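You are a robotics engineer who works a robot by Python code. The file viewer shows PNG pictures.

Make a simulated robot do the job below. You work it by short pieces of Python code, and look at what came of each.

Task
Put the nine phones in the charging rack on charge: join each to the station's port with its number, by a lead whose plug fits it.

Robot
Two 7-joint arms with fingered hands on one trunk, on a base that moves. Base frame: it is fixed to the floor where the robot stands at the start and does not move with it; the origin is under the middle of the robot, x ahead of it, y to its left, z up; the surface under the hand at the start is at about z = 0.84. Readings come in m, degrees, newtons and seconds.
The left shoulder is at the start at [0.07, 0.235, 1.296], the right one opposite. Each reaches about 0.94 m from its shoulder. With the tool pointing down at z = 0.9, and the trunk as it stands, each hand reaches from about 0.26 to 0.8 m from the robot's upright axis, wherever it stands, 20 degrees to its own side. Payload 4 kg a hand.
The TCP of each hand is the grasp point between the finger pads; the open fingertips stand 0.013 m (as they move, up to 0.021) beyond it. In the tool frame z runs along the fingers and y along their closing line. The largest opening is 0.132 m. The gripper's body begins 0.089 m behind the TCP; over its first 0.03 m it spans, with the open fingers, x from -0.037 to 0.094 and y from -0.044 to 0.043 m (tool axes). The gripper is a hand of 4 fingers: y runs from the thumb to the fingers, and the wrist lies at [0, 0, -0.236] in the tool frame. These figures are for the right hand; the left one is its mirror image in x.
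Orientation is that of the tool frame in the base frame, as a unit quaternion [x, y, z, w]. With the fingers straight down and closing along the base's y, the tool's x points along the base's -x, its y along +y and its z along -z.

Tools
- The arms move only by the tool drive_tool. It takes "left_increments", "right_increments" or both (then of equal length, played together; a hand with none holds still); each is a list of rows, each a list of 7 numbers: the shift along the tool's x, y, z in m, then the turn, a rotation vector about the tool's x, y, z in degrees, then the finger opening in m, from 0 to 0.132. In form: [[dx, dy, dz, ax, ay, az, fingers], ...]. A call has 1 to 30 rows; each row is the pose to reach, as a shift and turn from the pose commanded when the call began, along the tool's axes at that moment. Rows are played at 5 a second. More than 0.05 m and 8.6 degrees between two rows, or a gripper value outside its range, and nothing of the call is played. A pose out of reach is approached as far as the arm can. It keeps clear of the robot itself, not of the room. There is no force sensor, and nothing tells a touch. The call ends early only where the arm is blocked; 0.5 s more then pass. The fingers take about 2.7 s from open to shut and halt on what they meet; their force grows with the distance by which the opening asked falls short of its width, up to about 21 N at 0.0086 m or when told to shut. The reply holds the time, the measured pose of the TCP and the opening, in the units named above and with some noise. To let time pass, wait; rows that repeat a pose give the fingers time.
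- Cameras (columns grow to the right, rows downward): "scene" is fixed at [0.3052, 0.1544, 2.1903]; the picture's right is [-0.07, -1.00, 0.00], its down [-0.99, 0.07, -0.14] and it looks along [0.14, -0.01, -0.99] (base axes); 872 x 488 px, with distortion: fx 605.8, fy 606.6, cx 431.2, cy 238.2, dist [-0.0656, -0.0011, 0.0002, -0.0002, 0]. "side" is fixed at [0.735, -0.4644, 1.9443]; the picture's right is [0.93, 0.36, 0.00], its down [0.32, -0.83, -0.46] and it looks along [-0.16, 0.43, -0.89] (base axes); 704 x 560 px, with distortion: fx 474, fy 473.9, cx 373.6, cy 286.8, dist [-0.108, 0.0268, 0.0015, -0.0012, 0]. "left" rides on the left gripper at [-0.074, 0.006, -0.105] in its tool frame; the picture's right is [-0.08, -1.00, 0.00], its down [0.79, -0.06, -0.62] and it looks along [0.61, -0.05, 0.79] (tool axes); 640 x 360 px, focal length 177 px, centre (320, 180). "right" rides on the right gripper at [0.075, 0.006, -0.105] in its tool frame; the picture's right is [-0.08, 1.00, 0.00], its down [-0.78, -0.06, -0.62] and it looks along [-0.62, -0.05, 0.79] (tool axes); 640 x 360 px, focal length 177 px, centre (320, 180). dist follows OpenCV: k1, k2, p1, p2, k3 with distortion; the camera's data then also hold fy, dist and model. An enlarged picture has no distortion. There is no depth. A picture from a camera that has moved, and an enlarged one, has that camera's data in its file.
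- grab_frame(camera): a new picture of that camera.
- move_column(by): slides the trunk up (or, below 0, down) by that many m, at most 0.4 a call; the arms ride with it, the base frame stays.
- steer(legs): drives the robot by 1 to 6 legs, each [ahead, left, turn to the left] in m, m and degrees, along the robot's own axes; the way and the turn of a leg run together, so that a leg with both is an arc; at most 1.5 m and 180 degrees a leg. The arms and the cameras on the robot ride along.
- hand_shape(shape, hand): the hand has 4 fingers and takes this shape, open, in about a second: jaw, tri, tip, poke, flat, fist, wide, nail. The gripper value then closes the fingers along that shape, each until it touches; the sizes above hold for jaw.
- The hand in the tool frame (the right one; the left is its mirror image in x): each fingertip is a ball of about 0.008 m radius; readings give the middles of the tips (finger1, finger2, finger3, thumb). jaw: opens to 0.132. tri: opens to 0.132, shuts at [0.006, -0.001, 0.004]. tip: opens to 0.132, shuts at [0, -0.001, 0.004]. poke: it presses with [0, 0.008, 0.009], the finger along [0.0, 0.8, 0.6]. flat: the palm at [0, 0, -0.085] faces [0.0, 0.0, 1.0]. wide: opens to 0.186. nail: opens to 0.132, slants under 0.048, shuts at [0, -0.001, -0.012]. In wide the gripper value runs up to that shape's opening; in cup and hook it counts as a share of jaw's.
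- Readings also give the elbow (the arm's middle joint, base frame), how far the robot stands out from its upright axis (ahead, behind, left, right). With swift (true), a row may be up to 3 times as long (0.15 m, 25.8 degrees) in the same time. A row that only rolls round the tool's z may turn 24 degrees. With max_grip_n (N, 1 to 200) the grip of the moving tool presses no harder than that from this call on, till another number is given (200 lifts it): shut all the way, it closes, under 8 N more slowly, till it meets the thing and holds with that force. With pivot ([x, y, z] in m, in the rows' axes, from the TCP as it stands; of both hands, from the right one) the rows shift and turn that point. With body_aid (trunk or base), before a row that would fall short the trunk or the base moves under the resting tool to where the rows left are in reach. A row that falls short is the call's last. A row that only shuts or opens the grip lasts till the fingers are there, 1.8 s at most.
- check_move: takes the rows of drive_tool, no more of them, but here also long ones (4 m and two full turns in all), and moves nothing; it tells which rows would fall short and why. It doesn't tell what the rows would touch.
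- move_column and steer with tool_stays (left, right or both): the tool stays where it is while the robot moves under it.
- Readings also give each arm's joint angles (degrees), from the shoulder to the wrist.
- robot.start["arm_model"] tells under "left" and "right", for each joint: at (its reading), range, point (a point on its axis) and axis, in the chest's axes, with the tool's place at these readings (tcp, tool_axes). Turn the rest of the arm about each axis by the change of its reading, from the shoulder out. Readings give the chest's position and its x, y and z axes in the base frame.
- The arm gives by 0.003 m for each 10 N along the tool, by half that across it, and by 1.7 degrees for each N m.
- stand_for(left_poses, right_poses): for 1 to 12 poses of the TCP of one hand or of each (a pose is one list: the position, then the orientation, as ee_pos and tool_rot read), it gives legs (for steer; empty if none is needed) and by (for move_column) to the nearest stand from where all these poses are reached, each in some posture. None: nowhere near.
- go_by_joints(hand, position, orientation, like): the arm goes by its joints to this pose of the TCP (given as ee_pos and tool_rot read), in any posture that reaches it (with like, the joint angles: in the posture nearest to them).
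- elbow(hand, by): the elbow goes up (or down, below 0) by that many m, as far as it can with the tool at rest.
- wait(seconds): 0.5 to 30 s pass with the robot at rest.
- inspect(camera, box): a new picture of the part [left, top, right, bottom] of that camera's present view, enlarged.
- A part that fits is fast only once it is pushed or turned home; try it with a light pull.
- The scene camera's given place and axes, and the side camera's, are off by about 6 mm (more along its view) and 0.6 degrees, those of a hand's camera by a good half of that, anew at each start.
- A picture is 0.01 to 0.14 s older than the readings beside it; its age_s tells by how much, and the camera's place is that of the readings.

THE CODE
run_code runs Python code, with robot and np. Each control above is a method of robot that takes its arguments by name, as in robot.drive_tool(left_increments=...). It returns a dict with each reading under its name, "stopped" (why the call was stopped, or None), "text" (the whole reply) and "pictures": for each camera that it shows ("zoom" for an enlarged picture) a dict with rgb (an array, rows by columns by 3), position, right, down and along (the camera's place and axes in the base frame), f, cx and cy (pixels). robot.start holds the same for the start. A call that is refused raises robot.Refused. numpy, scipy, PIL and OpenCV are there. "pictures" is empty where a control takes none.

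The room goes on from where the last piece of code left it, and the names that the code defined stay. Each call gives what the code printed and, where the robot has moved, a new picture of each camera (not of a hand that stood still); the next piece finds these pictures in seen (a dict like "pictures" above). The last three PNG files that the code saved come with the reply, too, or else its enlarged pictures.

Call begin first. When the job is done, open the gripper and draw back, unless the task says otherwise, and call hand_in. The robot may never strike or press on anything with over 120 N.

Request:
begin()

```text
The code runs in /workdir/runs/start0.
time: 0.0
left_ee_pos: [0.4073, 0.2623, 1.0879]
left_tool_rot: [0.0, 1.0, 0.001, 0.0]
left_finger_gap: 0.1314
left_shape: jaw
left_fingertips: [[-0.0226, 0.0744, 0.0049], [0.0002, 0.0738, 0.0055], [0.023, 0.0745, 0.0055], [0.0, -0.0757, 0.0037]]
left_joint angles: [126.9, 57.1, -112.5, 131.3, -83.9, 20.3, -108.6]
left_elbow: [0.2449, 0.5124, 1.4117]
right_ee_pos: [0.5459, -0.1302, 1.1208]
right_tool_rot: [0.0, 1.0, 0.0, -0.001]
right_finger_gap: 0.1319
right_shape: jaw
right_fingertips: [[0.0225, 0.0748, 0.0052], [0.0001, 0.0738, 0.0048], [-0.0229, 0.0739, 0.0052], [-0.0003, -0.0751, 0.0044]]
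right_joint angles: [118.7, 24.6, -106.9, 94.7, -83.9, 25.2, 67.6]
right_elbow: [0.3662, -0.354, 1.4447]
trunk travel left (down, up): [-0.775, 0.165]
robot x, y, heading: [0.0023, 0.0003, 0.4]
stands out: [0.596, 0.288, 0.58, 0.434]
chest position: [0.0061, -0.0054, 1.2973]
chest axes: [[1.0, 0.0001, -0.0053], [-0.0001, 1.0, 0.0045], [0.0053, -0.0045, 1.0]]
at 0 s; pictures: scene, right, left, side
```

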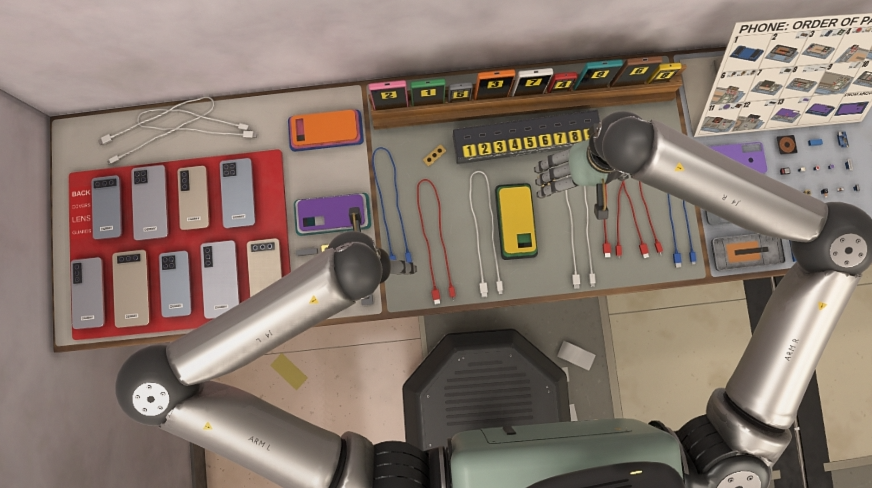

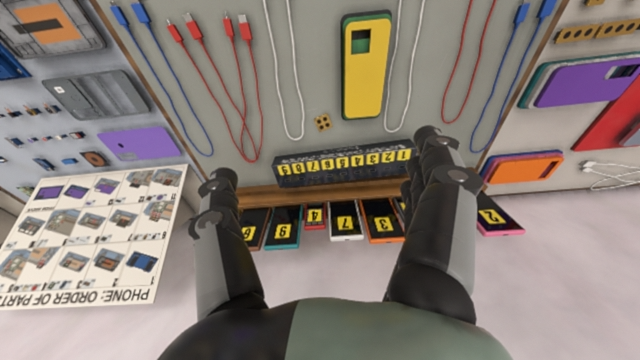

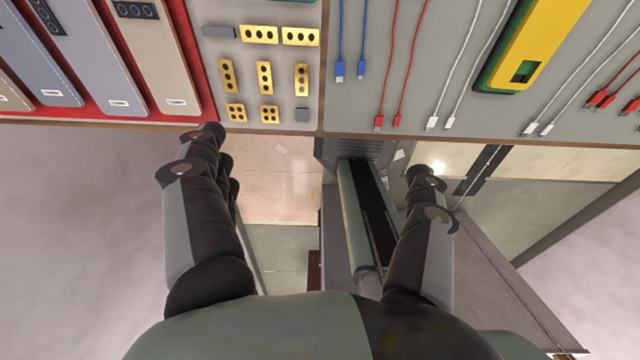

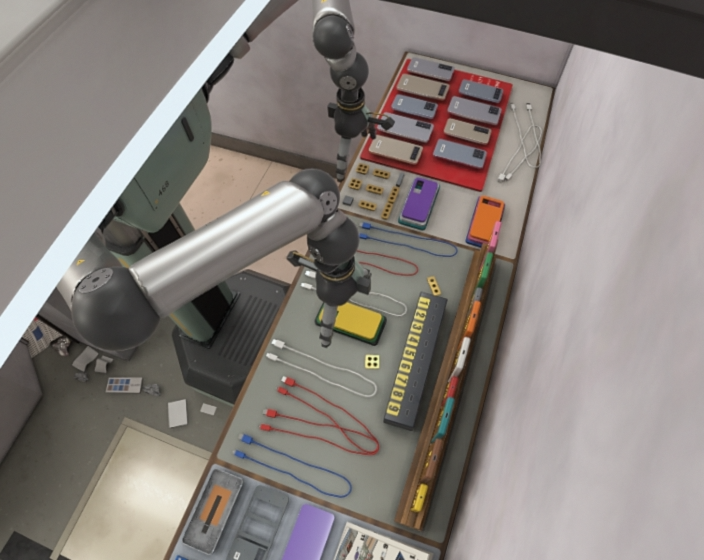

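```python
import time
from PIL import Image
print(robot.start.keys())
print({k:(v if k!='rgb' else v.shape) for k,v in robot.start['pictures']['scene'].items()})
print(robot.start['arm_model'])
def zoom(cam,box,name):
    r=robot.inspect(camera=cam,box=box)
    p=r['pictures']['zoom']
    Image.fromarray(p['rgb']).save(name)
    return p
p1=zoom('scene',[360,40,530,170],'a.png')
p2=zoom('scene',[520,40,700,170],'b.png')
p3=zoom('scene',[360,130,710,320],'c.png')
print({k:(v if k!='rgb' else v.shape) for k,v in p1.items()})
```

```text
dict_keys(['stopped', 'text', 'time', 'left_ee_pos', 'left_tool_rot', 'left_finger_gap', 'left_shape', 'left_fingertips', 'left_joint angles', 'left_elbow', 'right_ee_pos', 'right_tool_rot', 'right_finger_gap', 'right_shape', 'right_fingertips', 'right_joint angles', 'right_elbow', 'trunk travel left (down, up)', 'robot x, y, heading', 'stands out', 'chest position', 'chest axes', 'pictures', 'arm_model'])
{'position': array([0.3052, 0.1544, 2.1903]), 'right': array([-0.066 , -0.9978,  0.    ]), 'down': array([-0.9885,  0.0653, -0.1362]), 'along': array([ 0.1359, -0.009 , -0.9907]), 'f': 605.8, 'cx': 431.2, 'cy': 238.2, 'fy': 606.6, 'dist': array([-0.0656, -0.0011,  0.0002, -0.0002,  0.    ]), 'model': 'radial', 'age_s': 0.104, 'rgb': (488, 872, 3)}
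{'left': {'at': [126.91, 57.13, -112.5, 131.28, -83.91, 20.35, -108.58], 'range': [[-66.0, 170.0], [-23.0, 147.0], [-147.0, 147.0], [2.0, 144.0], [-84.0, 84.0], [-115.0, 115.0], [-172.0, 172.0]], 'point': [[0.0631, 0.1681, -0.0008], [0.0631, 0.2414, -0.0012], [0.1082, 0.3291, 0.0326], [0.2399, 0.5179, 0.1168], [0.3666, 0.2665, 0.1031], [0.3932, 0.2746, 0.0297], [0.3938, 0.2741, -0.0253]], 'axis': [[0.0, -1.0, 0.0045], [-0.6049, 0.0036, 0.7963], [-0.4323, -0.8414, -0.3245], [0.3029, 0.2035, -0.9311], [-0.8852, -0.3019, -0.354], [-0.319, 0.9477, -0.0106], [-0.0097, 0.0079, 0.9999]], 'slides': [False, False, False, False, False, False, False], 'tcp': [0.3955, 0.2727, -0.2067], 'tool_axes': [[-1.0, -0.0006, -0.0097], [-0.0005, 1.0, -0.008], [0.0097, -0.0079, -0.9999]]}, 'right': {'at': [118.74, 24.61, -106.89, 94.73, -83.85, 25.17, 67.6], 'range': [[-66.0, 170.0], [-23.0, 147.0], [-147.0, 147.0], [2.0, 144.0], [-84.0, 84.0], [-115.0, 115.0], [-172.0, 172.0]], 'point': [[0.0631, -0.1564, 0.0006], [0.0631, -0.2296, 0.001], [0.1459, -0.2728, 0.0472], [0.3546, -0.3463, 0.1529], [0.499, -0.1046, 0.1383], [0.5305, -0.118, 0.0677], [0.5311, -0.1185, 0.0127]], 'axis': [[0.0, -1.0, 0.0045], [0.4854, -0.004, -0.8743], [0.7948, -0.4145, 0.4432], [-0.3587, 0.2683, 0.8941], [0.8325, -0.3414, 0.4364], [0.3814, 0.9244, -0.0046], [0.0097, -0.0089, -0.9999]], 'slides': [False, False, False, False, False, False, False], 'tcp': [0.5328, -0.1201, -0.1686], 'tool_axes': [[-1.0, 0.0003, -0.0097], [0.0004, 1.0, -0.0089], [0.0097, -0.0089, -0.9999]]}}
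{'position': array([0.3052, 0.1544, 2.1903]), 'right': array([-0.066 , -0.9978,  0.    ]), 'down': array([-0.9885,  0.0653, -0.1362]), 'along': array([ 0.1359, -0.009 , -0.9907]), 'f': 2243.1, 'cx': 384.2, 'cy': 739.5, 'age_s': 0.104, 'rgb': (487, 872, 3)}
at 0 s; pictures: a.png, b.png, c.png
```

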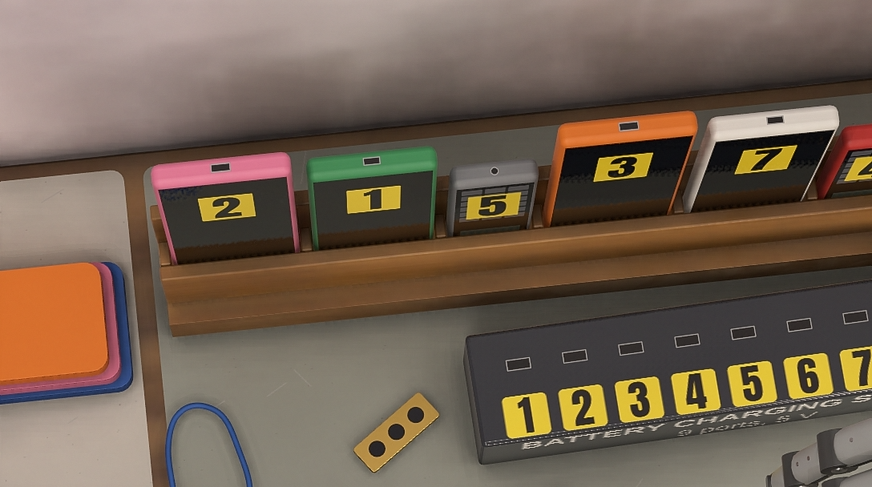

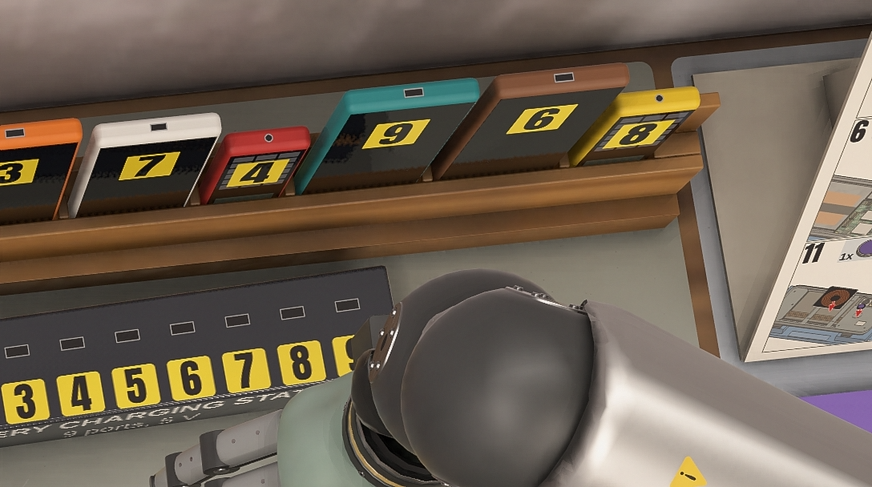

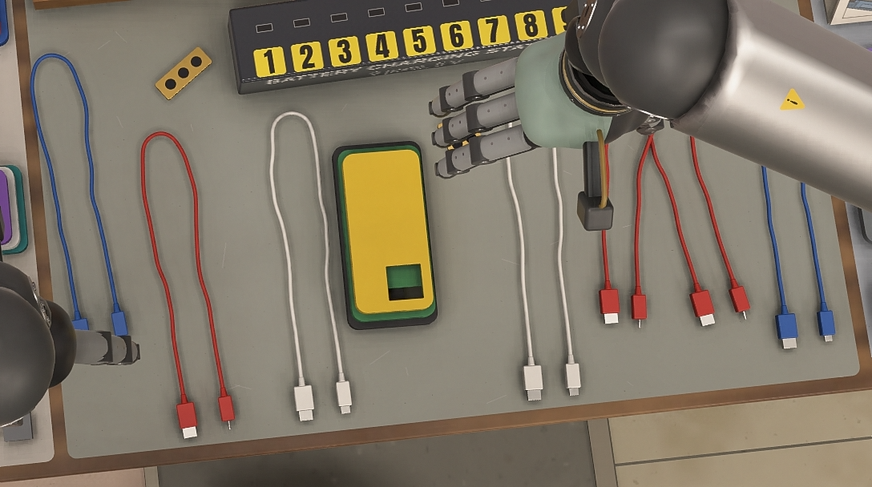

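```python
p1=zoom('scene',[90,85,270,185],'a.png')
p2=zoom('side',[380,220,560,540],'b.png')
p3=zoom('side',[200,200,420,520],'c.png')
print({k:(v if k!='rgb' else v.shape) for k,v in p2.items()})
```

```text
{'position': array([ 0.735 , -0.4644,  1.9443]), 'right': array([0.9345, 0.3561, 0.    ]), 'down': array([ 0.3158, -0.8286, -0.4623]), 'along': array([-0.1646,  0.432 , -0.8867]), 'f': 801.4, 'cx': 181.3, 'cy': 115.3, 'age_s': 0.111, 'rgb': (563, 704, 3)}
at 0 s; pictures: a.png, b.png, c.png
```

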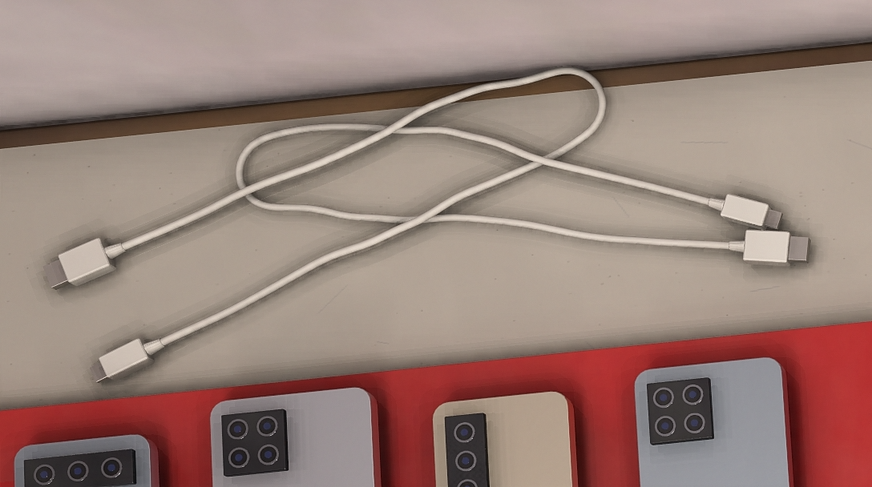

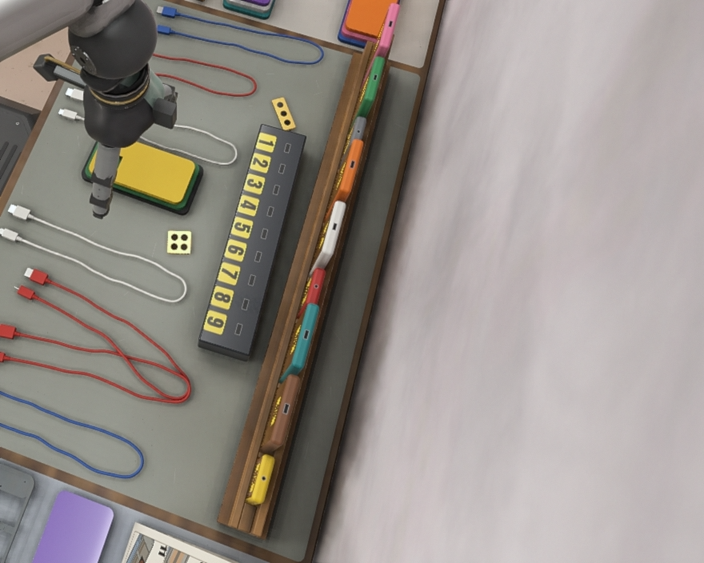

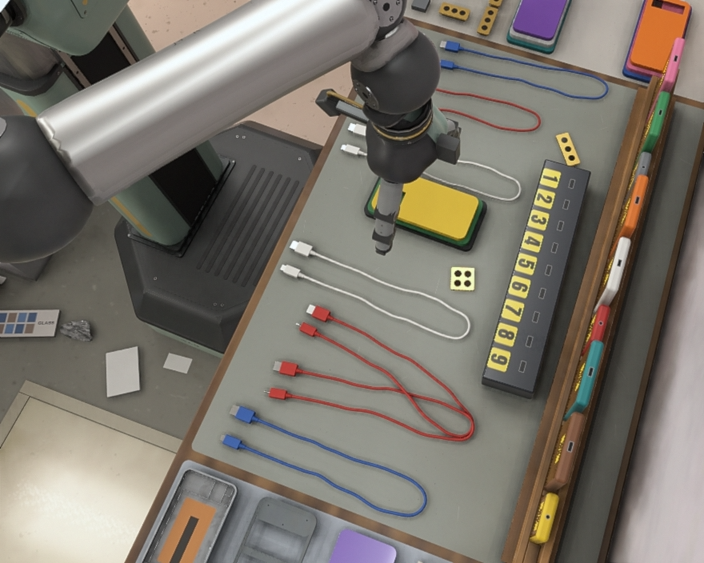

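```python
import cv2, pickle
from scipy.spatial.transform import Rotation as Rot, Slerp
from scipy.optimize import least_squares
np.set_printoptions(precision=4,suppress=True,linewidth=160)
R_=[]
for i in range(5):
    r=robot.wait(seconds=0.5); R_.append(r)
    print(r['time'],r['right_ee_pos'],r['right_tool_rot'],r['left_ee_pos'],r['left_tool_rot'],r['robot x, y, heading'])
for s in ['tip','nail','tri']:
    r=robot.hand_shape(shape=s,hand='right')
    print(s,r['right_finger_gap'],r['right_fingertips'])
r=robot.hand_shape(shape='nail',hand='right')
print(r['text'])
g=robot.grab_frame(camera='right')
print(g.keys())
print({k:(v if k!='rgb' else v.shape) for k,v in g['pictures']['right'].items()})
```

```text
0.5 [0.5445, -0.1319, 1.1214] [0.0, 1.0, 0.001, -0.001] [0.4068, 0.2615, 1.0891] [0.0, 1.0, 0.002, 0.0] [-0.0021, 0.0022, 0.1]
1.0 [0.5455, -0.1313, 1.1211] [0.0, 1.0, 0.001, -0.001] [0.4065, 0.2617, 1.0883] [0.0, 1.0, 0.001, 0.0] [-0.0029, -0.0027, -0.0]
1.5 [0.5455, -0.131, 1.1211] [0.0, 1.0, 0.001, -0.001] [0.4064, 0.2621, 1.0882] [0.0, 1.0, 0.001, 0.0] [-0.0029, -0.0026, -0.0]
2.0 [0.5455, -0.1309, 1.1211] [0.0, 1.0, 0.001, -0.001] [0.4064, 0.2621, 1.0882] [0.0, 1.0, 0.001, 0.0] [-0.0029, -0.0026, -0.0]
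2.5 [0.5455, -0.1309, 1.1211] [0.0, 1.0, 0.001, -0.001] [0.4064, 0.2621, 1.0883] [0.0, 1.0, 0.001, 0.0] [-0.0029, -0.0026, -0.0]
tip 0.132 [[0.0231, 0.1019, -0.0111], [0.0001, 0.0738, 0.0048], [-0.0227, 0.1019, -0.0119], [0.0001, -0.0764, 0.0037]]
nail 0.1319 [[0.0224, 0.1033, -0.0123], [0.0001, 0.0738, 0.0048], [-0.0233, 0.1033, -0.0112], [0.0001, -0.0764, 0.0037]]
tri 0.1319 [[0.0231, 0.075, 0.0054], [0.0001, 0.0738, 0.0048], [-0.0233, 0.1033, -0.0112], [0.0004, -0.0751, 0.0037]]
time: 6.2
left_ee_pos: [0.4064, 0.262, 1.0883]
left_tool_rot: [0.0, 1.0, 0.001, 0.0]
left_finger_gap: 0.1314
left_shape: jaw
left_fingertips: [[-0.0226, 0.0744, 0.0049], [0.0002, 0.0738, 0.0055], [0.023, 0.0745, 0.0055], [0.0, -0.0757, 0.0037]]
left_joint angles: [126.9, 57.0, -112.5, 131.2, -83.9, 20.4, -108.5]
left_elbow: [0.2485, 0.5106, 1.4126]
right_ee_pos: [0.5455, -0.131, 1.1211]
right_tool_rot: [0.0, 1.0, 0.001, -0.001]
right_finger_gap: 0.1319
right_shape: nail
right_fingertips: [[0.0225, 0.0991, -0.0086], [0.0001, 0.0738, 0.0048], [-0.0233, 0.1033, -0.0112], [-0.0001, -0.0762, 0.0043]]
right_joint angles: [118.7, 24.7, -106.9, 94.8, -83.8, 25.2, 67.5]
right_elbow: [0.3618, -0.354, 1.4477]
trunk travel left (down, up): [-0.775, 0.165]
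robot x, y, heading: [-0.0029, -0.0026, -0.0]
stands out: [0.596, 0.288, 0.579, 0.435]
chest position: [0.006, -0.0059, 1.2963]
chest axes: [[1.0, 0.0001, -0.0054], [-0.0001, 1.0, 0.0045], [0.0054, -0.0045, 1.0]]
dict_keys(['stopped', 'text', 'taken', 'pictures'])
{'position': array([ 0.4709, -0.126 ,  1.2256]), 'right': array([0.0759, 0.9971, 0.0024]), 'down': array([ 0.7859, -0.0612,  0.6153]), 'along': array([ 0.6137, -0.0448, -0.7883]), 'f': 176.8, 'cx': 320.0, 'cy': 180.0, 'age_s': 0.127, 'rgb': (360, 640, 3)}
at 6 s; pictures: scene, side
```

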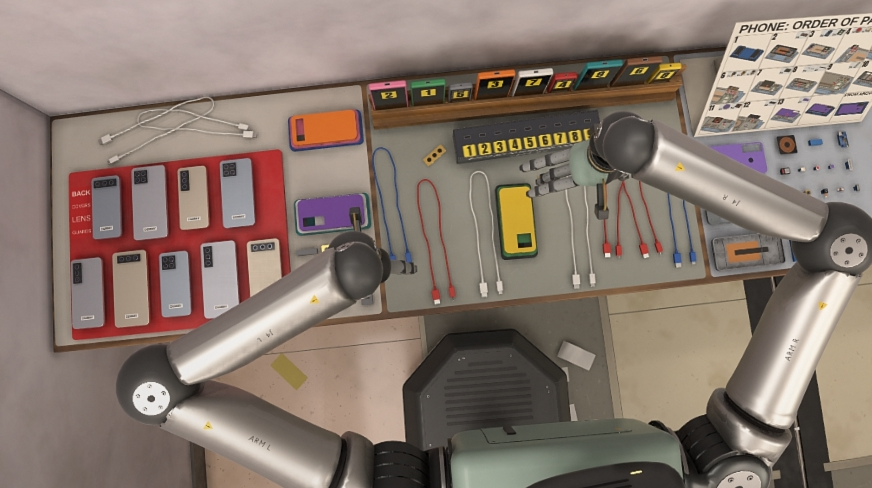

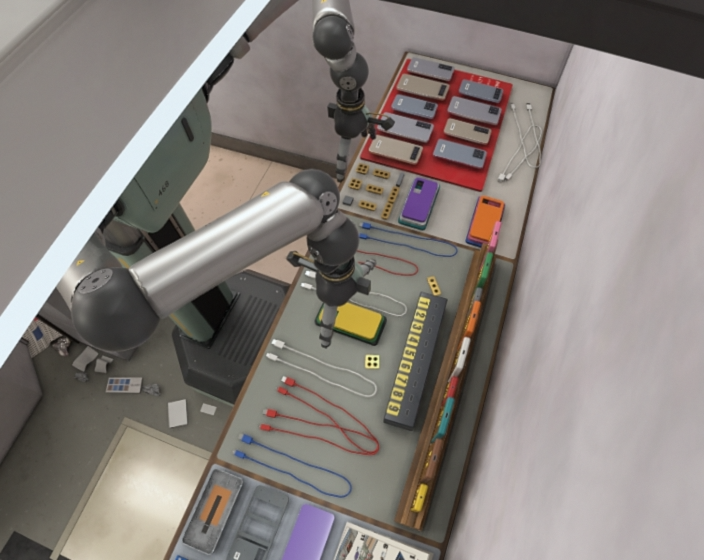

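```python
lib=r'''
import numpy as np, cv2, time, pickle
from PIL import Image, ImageDraw
from scipy.spatial.transform import Rotation as Rot, Slerp
from scipy.optimize import least_squares
A=np.array
def unit(v): v=A(v,float); return v/np.linalg.norm(v)
def rx(d): return Rot.from_euler('x',d,degrees=True).as_matrix()
def ry(d): return Rot.from_euler('y',d,degrees=True).as_matrix()
def rz(d): return Rot.from_euler('z',d,degrees=True).as_matrix()
def rv(v): return Rot.from_rotvec(v).as_matrix()
def logR(R): return Rot.from_matrix(R).as_rotvec()
def q2R(q): return Rot.from_quat(q).as_matrix()
def R2q(R): return Rot.from_matrix(R).as_quat()
RD=np.diag([-1.,1,-1])
def Rt(hand,tilt=0,yaw=0,roll=0):
    # camera toward the robot for yaw 0; tilt>0: fingers point forward
    B=RD if hand=='right' else RD@rz(180)
    return rz(yaw)@rx(roll)@ry(-tilt)@B
def upd(r):
    if 'right_ee_pos' in r:
        ST['r']=r
    return r
def meas(hand):
    r=ST['r']; return A(r[hand+'_ee_pos']),q2R(r[hand+'_tool_rot'])
def resync(hand):
    p,R=meas(hand); CMD[hand][0]=p; CMD[hand][1]=R
def interp(p0,R0,p1,R1,step,astep):
    d=np.linalg.norm(p1-p0); w=logR(R0.T@R1); a=np.degrees(np.linalg.norm(w))
    n=max(1,int(np.ceil(max(d/step,a/astep)-1e-9)))
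    return [(p0+(p1-p0)*k/n,R0@rv(w*k/n)) for k in range(1,n+1)]
def rows_of(hand,poses):
    p0,R0,g0=CMD[hand]
    return [[float(x) for x in list(R0.T@(p-p0))+list(np.degrees(logR(R0.T@R)))+[g]] for p,R,g in poses]
def play(d,**kw):
    n=max(len(v) for v in d.values())
    for h in d: d[h]=d[h]+[d[h][-1]]*(n-len(d[h]))
    i=0
    while i<n:
        args={h+'_increments':rows_of(h,d[h][i:i+30]) for h in d}
        r=upd(robot.drive_tool(**args,**kw))
        for h in d:
            p,R,g=d[h][min(i+30,n)-1]; CMD[h]=[A(p,float),R.copy(),g]
        if r['stopped']:
            print('STOPPED:',r['stopped'])
            for h in d: resync(h)
            raise RuntimeError('stopped')
        i+=30
    return r
def plan(hand,wps,step=0.03,astep=7):
    p0,R0,g0=CMD[hand]; out=[]
    for w in wps:
        p=p0 if w[0] is None else A(w[0],float)
        R=R0 if len(w)<2 or w[1] is None else w[1]
        g=g0 if len(w)<3 or w[2] is None else w[2]
        out+=[(a,b,g) for a,b in interp(p0,R0,p,R,step,astep)]
        p0,R0,g0=p,R,g
    return out
def path(hand,wps,step=0.03,astep=7,hold=0,**kw):
    o=plan(hand,wps,step,astep); o+= [o[-1]]*hold
    return play({hand:o},**kw)
def move(hand,p=None,R=None,g=None,**kw): return path(hand,[(p,R,g)],**kw)
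def rel(hand,d,**kw): return move(hand,CMD[hand][0]+A(d,float),**kw)
def check(hand,wps):
    p0,R0,g0=CMD[hand]
    o=[(A(w[0],float),w[1],g0) for w in wps]
    r=robot.check_move(**{hand+'_increments':rows_of(hand,o)})
    return r['text']
def err(hand):
    p,R=meas(hand); return np.round((p-CMD[hand][0])*1000,1), np.round(np.degrees(logR(R@CMD[hand][1].T)),2)
def show(hand):
    r=ST['r']; print(hand,'pos',r[hand+'_ee_pos'],'err',*err(hand),'gap',r[hand+'_finger_gap'],'q',r[hand+'_joint angles'],'elb',r[hand+'_elbow'])
def save(img,name): Image.fromarray(np.ascontiguousarray(img)).save(name)
def tag(p,cam):
    p=dict(p); p['cam']=cam
    if cam in('left','right'):
        p['tcp']=meas(cam); p['cmd']=(CMD[cam][0].copy(),CMD[cam][1].copy())
    return p
def grab(cam): return tag(robot.grab_frame(camera=cam)['pictures'][cam],cam)
def zoom(cam,box,name=None):
    p=tag(robot.inspect(camera=cam,box=[int(round(b)) for b in box])['pictures']['zoom'],cam)
    if name: save(p['rgb'],name)
    return p
def camRt(p,cal=None):
    cal=CAL if cal is None else cal
    R=np.stack([p['right'],p['down'],p['along']],1); U,_,V=np.linalg.svd(R); R=U@V
    c=cal[p['cam']]
    return R@rv(c[3:6]), A(p['position'])+R@c[:3]
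def proj(p,X,cal=None):
    R,t=camRt(p,cal); Y=(A(X,float)-t)@R
    x=Y[...,0]/Y[...,2]; y=Y[...,1]/Y[...,2]
    if 'dist' in p:
        k1,k2,p1,p2,k3=p['dist']; r2=x*x+y*y; f=1+k1*r2+k2*r2**2+k3*r2**3
        x,y=x*f+2*p1*x*y+p2*(r2+2*x*x), y*f+p1*(r2+2*y*y)+2*p2*x*y
    return np.stack([p['f']*x+p['cx'],p.get('fy',p['f'])*y+p['cy']],-1)
def ray(p,uv,cal=None):
    R,t=camRt(p,cal)
    K=A([[p['f'],0,p['cx']],[0,p.get('fy',p['f']),p['cy']],[0,0,1]])
    xy=cv2.undistortPoints(A(uv,float).reshape(1,1,2),K,A(p.get('dist',np.zeros(5)),float)).ravel()
    return t,unit(R@A([xy[0],xy[1],1]))
def onz(p,uv,z):
    t,d=ray(p,uv); return t+d*(z-t[2])/d[2]
def tri(obs):
    M=np.zeros((3,3)); b=np.zeros(3); rr=[ray(p,uv) for p,uv in obs]
    for t,d in rr:
        P=np.eye(3)-np.outer(d,d); M+=P; b+=P@t
    X=np.linalg.solve(M,b)
    return X,[round(float(np.linalg.norm(np.cross(X-t,d)))*1000,2) for t,d in rr]
FULL={}
def fullpic(cam):
    return FULL[cam] if cam in FULL else grab(cam)
def zat(cam,X,k=6,name=None):
    p=fullpic(cam); H,W=p['rgb'].shape[:2]; u,v=proj(p,X); w,h=W/k/2,H/k/2
    u=np.clip(u,w,W-w); v=np.clip(v,h,H-h)
    return zoom(cam,[u-w,v-h,u+w,v+h],name)
def rect(p,c,ex,ey,w,h,res):
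    # picture warped on the plane through c; columns along ex, rows along ey
    nu,nv=int(round(w/res))|1,int(round(h/res))|1
    a=(np.arange(nu)-(nu-1)/2)*res; b=(np.arange(nv)-(nv-1)/2)*res
    X=A(c,float)+a[None,:,None]*A(ex,float)+b[:,None,None]*A(ey,float)
    uv=(proj(p,X)-0.5).astype(np.float32)
    return cv2.remap(p['rgb'],uv[...,0],uv[...,1],cv2.INTER_CUBIC)
def top(p,c,w,h,res): return rect(p,c,[0,-1,0],[-1,0,0],w,h,res)
def tile(ims,nc):
    H=max(i.shape[0] for i in ims); W=max(i.shape[1] for i in ims); nr=-(-len(ims)//nc)
    o=np.full((nr*(H+2),nc*(W+2),3),255,np.uint8)
    for k,i in enumerate(ims): o[(k//nc)*(H+2):(k//nc)*(H+2)+i.shape[0],(k%nc)*(W+2):(k%nc)*(W+2)+i.shape[1]]=i
    return o
'''
open('lib.py','w').write(lib)
ST={}; CAL={c:np.zeros(6) for c in ['scene','side','left','right']}
exec(lib)
upd(robot.wait(seconds=0.5))
CMD={'right':[meas('right')[0],RD.copy(),0.132],'left':[meas('left')[0],RD.copy(),0.132]}
for c in ['scene','side']: FULL[c]=tag(robot.start['pictures'][c],c)
print(check('right',[([0.35,-0.40,1.12],RD)]))
print(check('left',[([0.28,0.32,1.10],RD@rz(90)),([0.28,0.32,1.10],RD@rz(179))]))
print(check('left',[([0.28,0.32,1.10],RD@rz(-90)),([0.28,0.32,1.10],RD@rz(-179))]))
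S=FULL['scene'];D=FULL['side']
print(tri([(S,(469,135)),(D,(440,304))]))
print(tri([(S,(387,84)),(D,(497,232))]))
print(tri([(S,(436,300)),(D,(307,262))]))
print(tri([(S,(678,262)),(D,(242,437))]))
```

```text
right hand would fall short: row 1 (row 1: joint 3, 5 at its end (1 is at the shoulder); short by 0.041 m and 0.0 degrees; another posture of the arm reaches the last pose; with body_aid the robot looks for a place from which the rows are in reach)
right fingertips at the last pose, as now bent (base frame): [[0.325, -0.297, 1.132], [0.348, -0.325, 1.115], [0.371, -0.296, 1.132], [0.348, -0.475, 1.117]]
left hand would fall short: row 1, 2 (row 1: joint 4, 5 at its end (1 is at the shoulder); short by 0.062 m and 40.0 degrees; the last pose is in reach with the trunk moved by -0.15 m; with body_aid the robot looks for a place from which the rows are in reach)
left fingertips at the last pose, as now bent (base frame): [[0.258, 0.247, 1.094], [0.281, 0.248, 1.094], [0.304, 0.248, 1.095], [0.278, 0.398, 1.096]]
left hand would fall short: row 1, 2 (row 1: joint 4, 5 at its end (1 is at the shoulder); short by 0.062 m and 40.0 degrees; the last pose is in reach with the trunk moved by -0.15 m; with body_aid the robot looks for a place from which the rows are in reach)
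left fingertips at the last pose, as now bent (base frame): [[0.255, 0.248, 1.094], [0.278, 0.248, 1.094], [0.301, 0.247, 1.095], [0.281, 0.398, 1.096]]
(array([0.7059, 0.0478, 0.9142]), [4.96, 4.96])
(array([0.7815, 0.2125, 1.037 ]), [1.96, 1.96])
(array([0.3337, 0.1243, 0.7831]), [25.44, 25.44])
(array([ 0.3972, -0.3978,  0.8733]), [0.06, 0.06])
at 7 s; pictures: scene, side
```

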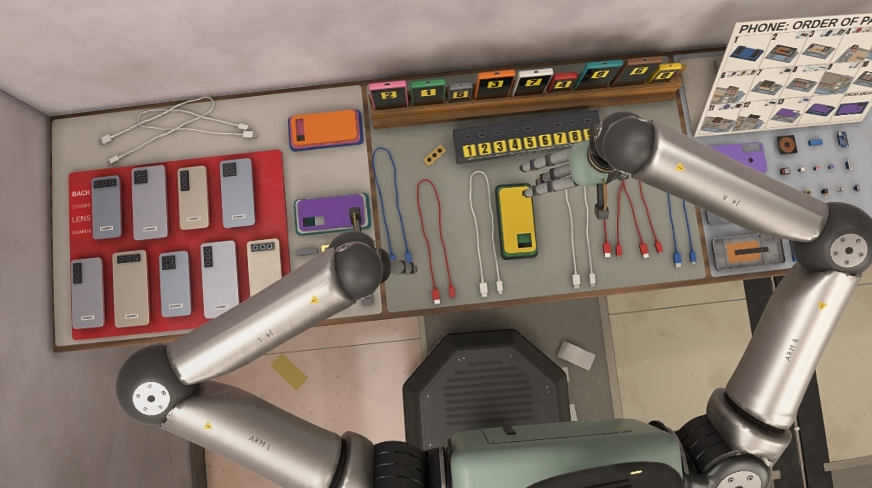

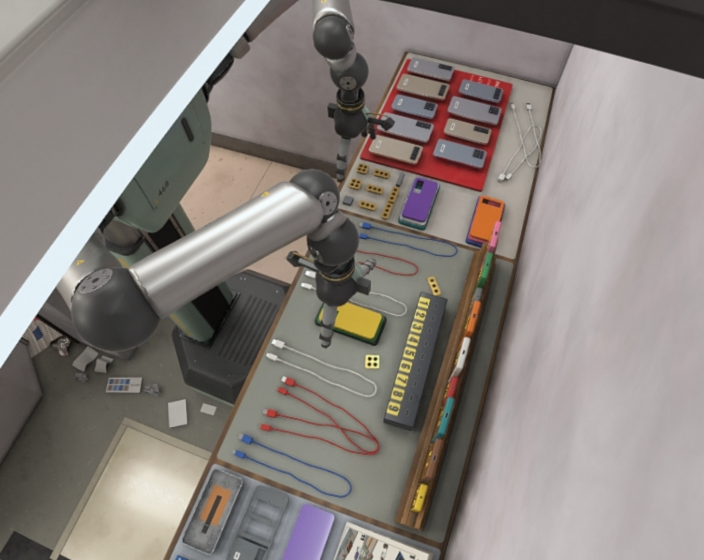

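```python
lib2=r'''
AM=robot.start['arm_model']
def fk_ch(hand,q):
    m=AM[hand]; R=np.eye(3); t=np.zeros(3); pts=[]
    for i in range(7):
        a=unit(m['axis'][i]); p=A(m['point'][i]); pts.append(R@p+t)
        Ri=rv(a*np.radians(q[i]-m['at'][i]))
        t=R@(p-Ri@p)+t; R=R@Ri
    T=A(m['tool_axes']).T; U,_,V=np.linalg.svd(T)
    return R@A(m['tcp'])+t, R@(U@V), A(pts)
def chest():
    r=ST['r']; return A(r['chest position']),A(r['chest axes']).T
def fk(hand,q,ch=None):
    c,C=chest() if ch is None else ch
    p,R,pts=fk_ch(hand,q); return c+C@p, C@R, c+pts@C.T
def ik(hand,p,R,q0,ch=None,w=0.002,mar=0):
    rg=A(AM[hand]['range']); lo=rg[:,0]+mar; hi=rg[:,1]-mar; q0=np.clip(A(q0,float),lo+0.01,hi-0.01)
    def f(q):
        a,B,_=fk(hand,q,ch); return np.r_[(a-p)*100,np.degrees(logR(B@R.T))*0.3,(q-q0)*w]
    s=least_squares(f,q0,bounds=(lo,hi),max_nfev=60)
    return s.x, np.linalg.norm(s.fun[:6])
def ikall(hand,p,R,n=12,ch=None,mar=0):
    rg=A(AM[hand]['range']); out=[]
    for k in range(n):
        q,e=ik(hand,A(p,float),R,np.random.uniform(rg[:,0],rg[:,1]),ch,mar=mar)
        if e<0.1: out.append((np.round(q),fk(hand,q,ch)[2][3]))
    return out
'''
open('lib2.py','w').write(lib2); exec(lib2)
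for h in ['left','right']:
    print(fk(h,ST['r'][h+'_joint angles'])[:2],meas(h)[0])
t=time.time()
for nm,p,R in [('grasp',[0.38,-0.15,0.86],Rt('right',-45)),('station',[0.70,-0.1,0.93],Rt('right',45)),('phone',[0.78,-0.1,1.06],Rt('right',45))]:
    print(nm)
    for q,e in ikall('right',p,R): print(q,e)
print(time.time()-t)
```

```text
(array([0.4006, 0.2674, 1.0888]), array([[-1.    , -0.0015,  0.0036],
       [-0.0015,  1.    , -0.0029],
       [-0.0036, -0.0029, -1.    ]])) [0.4064 0.262  1.0883]
(array([ 0.5376, -0.1254,  1.1238]), array([[-1.    , -0.0015,  0.003 ],
       [-0.0015,  1.    , -0.0033],
       [-0.003 , -0.0033, -1.    ]])) [ 0.5455 -0.131   1.1211]
grasp
[  98.    7. -147.   82.  -51.   57.   68.] [ 0.4162 -0.2639  1.316 ]
station
[ 24.   8. -31.  95.  13. -73. -70.] [ 0.2357 -0.2698  0.9912]
[ 30.  16. -36.  95. -12. -73. -39.] [ 0.2584 -0.3152  1.0139]
[ 72.  29. -87.  91. -50. -52.  40.] [ 0.3714 -0.3792  1.1976]
[ 30.  17. -36.  95. -13. -73. -38.] [ 0.2594 -0.3167  1.015 ]
phone
[ 42.  -2. -23.  84.  19. -81. -86.] [ 0.3211 -0.2125  1.0557]
[ 84.  23. -80.  77. -62. -41.  39.] [ 0.3997 -0.3429  1.2664]
[ 69.  20. -54.  76. -66. -56.  22.] [ 0.3889 -0.3284  1.1919]
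[ 44.   3. -21.  84. -17. -81. -52.] [ 0.3297 -0.2446  1.0641]
[ 104.   19. -113.   79.  -51.  -23.   58.] [ 0.4002 -0.3225  1.3633]
[ 42.  -1. -23.  84.  15. -81. -82.] [ 0.3214 -0.2169  1.0556]
6.699693441390991
at 7 s; pictures: none, as the robot has not moved
```

```python
for p in [[0.50,-0.50,1.12],[0.45,-0.55,1.10],[0.42,-0.5,1.05]]:
    print(p,check('right',[(p,RD)]).split('\n')[0])
for p in [[0.42,0.42,1.08],[0.40,0.50,1.05]]:
    print(p,check('left',[(p,RD)]).split('\n')[0])
    print(p,check('left',[(p,RD),(p,RD@rz(90)),(p,RD@rz(179))]).split('\n')[0])
    print(p,check('left',[(p,RD),(p,RD@rz(-90)),(p,RD@rz(-179))]).split('\n')[0])
```

```text
[0.5, -0.5, 1.12] every row is in reach
[0.45, -0.55, 1.1] right hand would fall short: row 1 (row 1: joint 3, 5 at its end (1 is at the shoulder); short by 0.077 m and 0.0 degrees; another posture of the arm reaches the last pose; with body_aid the robot looks for a place from which the rows are in reach)
[0.42, -0.5, 1.05] right hand would fall short: row 1 (row 1: joint 3, 5 at its end (1 is at the shoulder); short by 0.038 m and 0.0 degrees; another posture of the arm reaches the last pose; with body_aid the robot looks for a place from which the rows are in reach)
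[0.42, 0.42, 1.08] every row is in reach
[0.42, 0.42, 1.08] left hand would fall short: row 2, 3 (row 2: joint 3, 5, 7 at its end (1 is at the shoulder); short by 0.001 m and 57.0 degrees; another posture of the arm reaches the last pose; with body_aid the robot looks for a place from which the rows are in reach)
[0.42, 0.42, 1.08] every row is in reach
[0.4, 0.5, 1.05] left hand would fall short: row 1 (row 1: joint 3, 5 at its end (1 is at the shoulder); short by 0.085 m and 0.0 degrees; another posture of the arm reaches the last pose; with body_aid the robot looks for a place from which the rows are in reach)
[0.4, 0.5, 1.05] left hand would fall short: row 1, 2, 3 (row 1: joint 3, 5 at its end (1 is at the shoulder); short by 0.085 m and 0.0 degrees; another posture of the arm reaches the last pose; with body_aid the robot looks for a place from which the rows are in reach)
[0.4, 0.5, 1.05] left hand would fall short: row 1, 2, 3 (row 1: joint 3, 5 at its end (1 is at the shoulder); short by 0.085 m and 0.0 degrees; another posture of the arm reaches the last pose; with body_aid the robot looks for a place from which the rows are in reach)
at 7 s; pictures: scene, side
```

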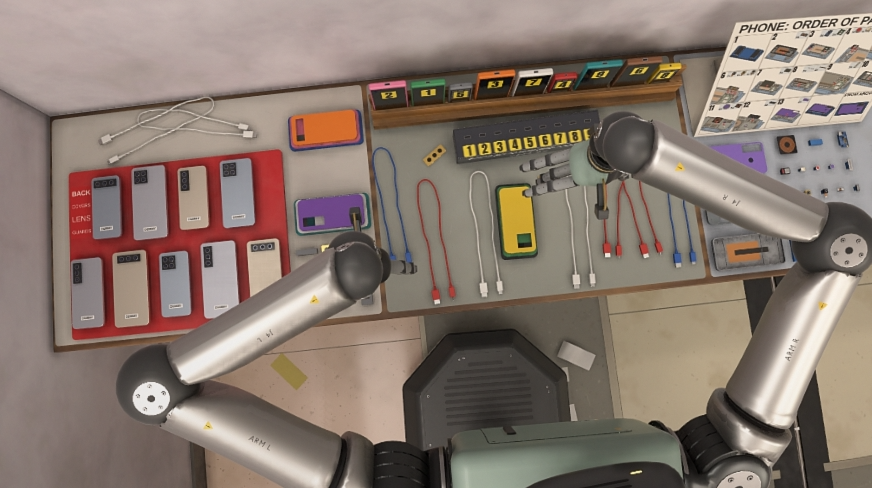

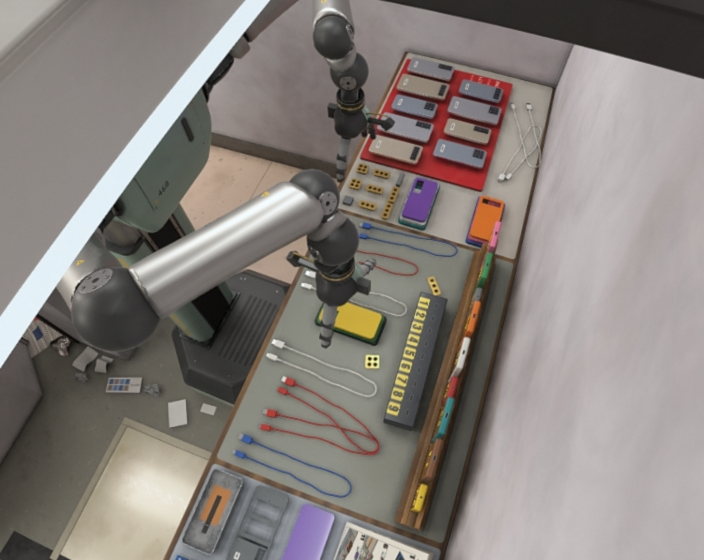

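```python
play({'right':plan('right',[([0.50,-0.50,1.12],RD)]),'left':plan('left',[([0.42,0.42,1.08],RD),(None,RD@rz(-90)),(None,Rt('left'))])})
show('right');show('left');print(ST['r']['chest position'])
Z0={'scene':[],'side':[]}
for y in [0.2,0.0,-0.2,-0.36]:
    Z0['scene'].append(zat('scene',[0.78,y*0.85,1.02]))
for y in [-0.0,-0.17]:
    Z0['scene'].append(zat('scene',[0.68,y,0.9]))
save(tile([p['rgb'] for p in Z0['scene']],2),'a.png')
for y in [0.17,-0.05,-0.27]:
    Z0['side'].append(zat('side',[0.79,y,1.02]))
for y in [0.0,-0.17]:
    Z0['side'].append(zat('side',[0.68,y,0.9]))
save(tile([p['rgb'] for p in Z0['side']],3),'b.png')
```

```text
right pos [0.495, -0.4975, 1.1201] err [-5.   2.5  0.1] [0.11 0.11 0.  ] gap 0.1319 q [145.3, 58.4, -145.4, 91.5, -84.7, 25.1, 20.9] elb [0.2029, -0.5225, 1.4398]
left pos [0.4186, 0.4222, 1.079] err [-1.4  2.2 -1. ] [ 0.11  0.23 -0.11] gap 0.1314 q [152.5, 69.6, -146.9, 117.5, -84.9, 17.8, 38.6] elb [0.1568, 0.5521, 1.4056]
[0.0063, -0.0067, 1.2942]
at 15 s; pictures: scene, right, left, side, a.png
```

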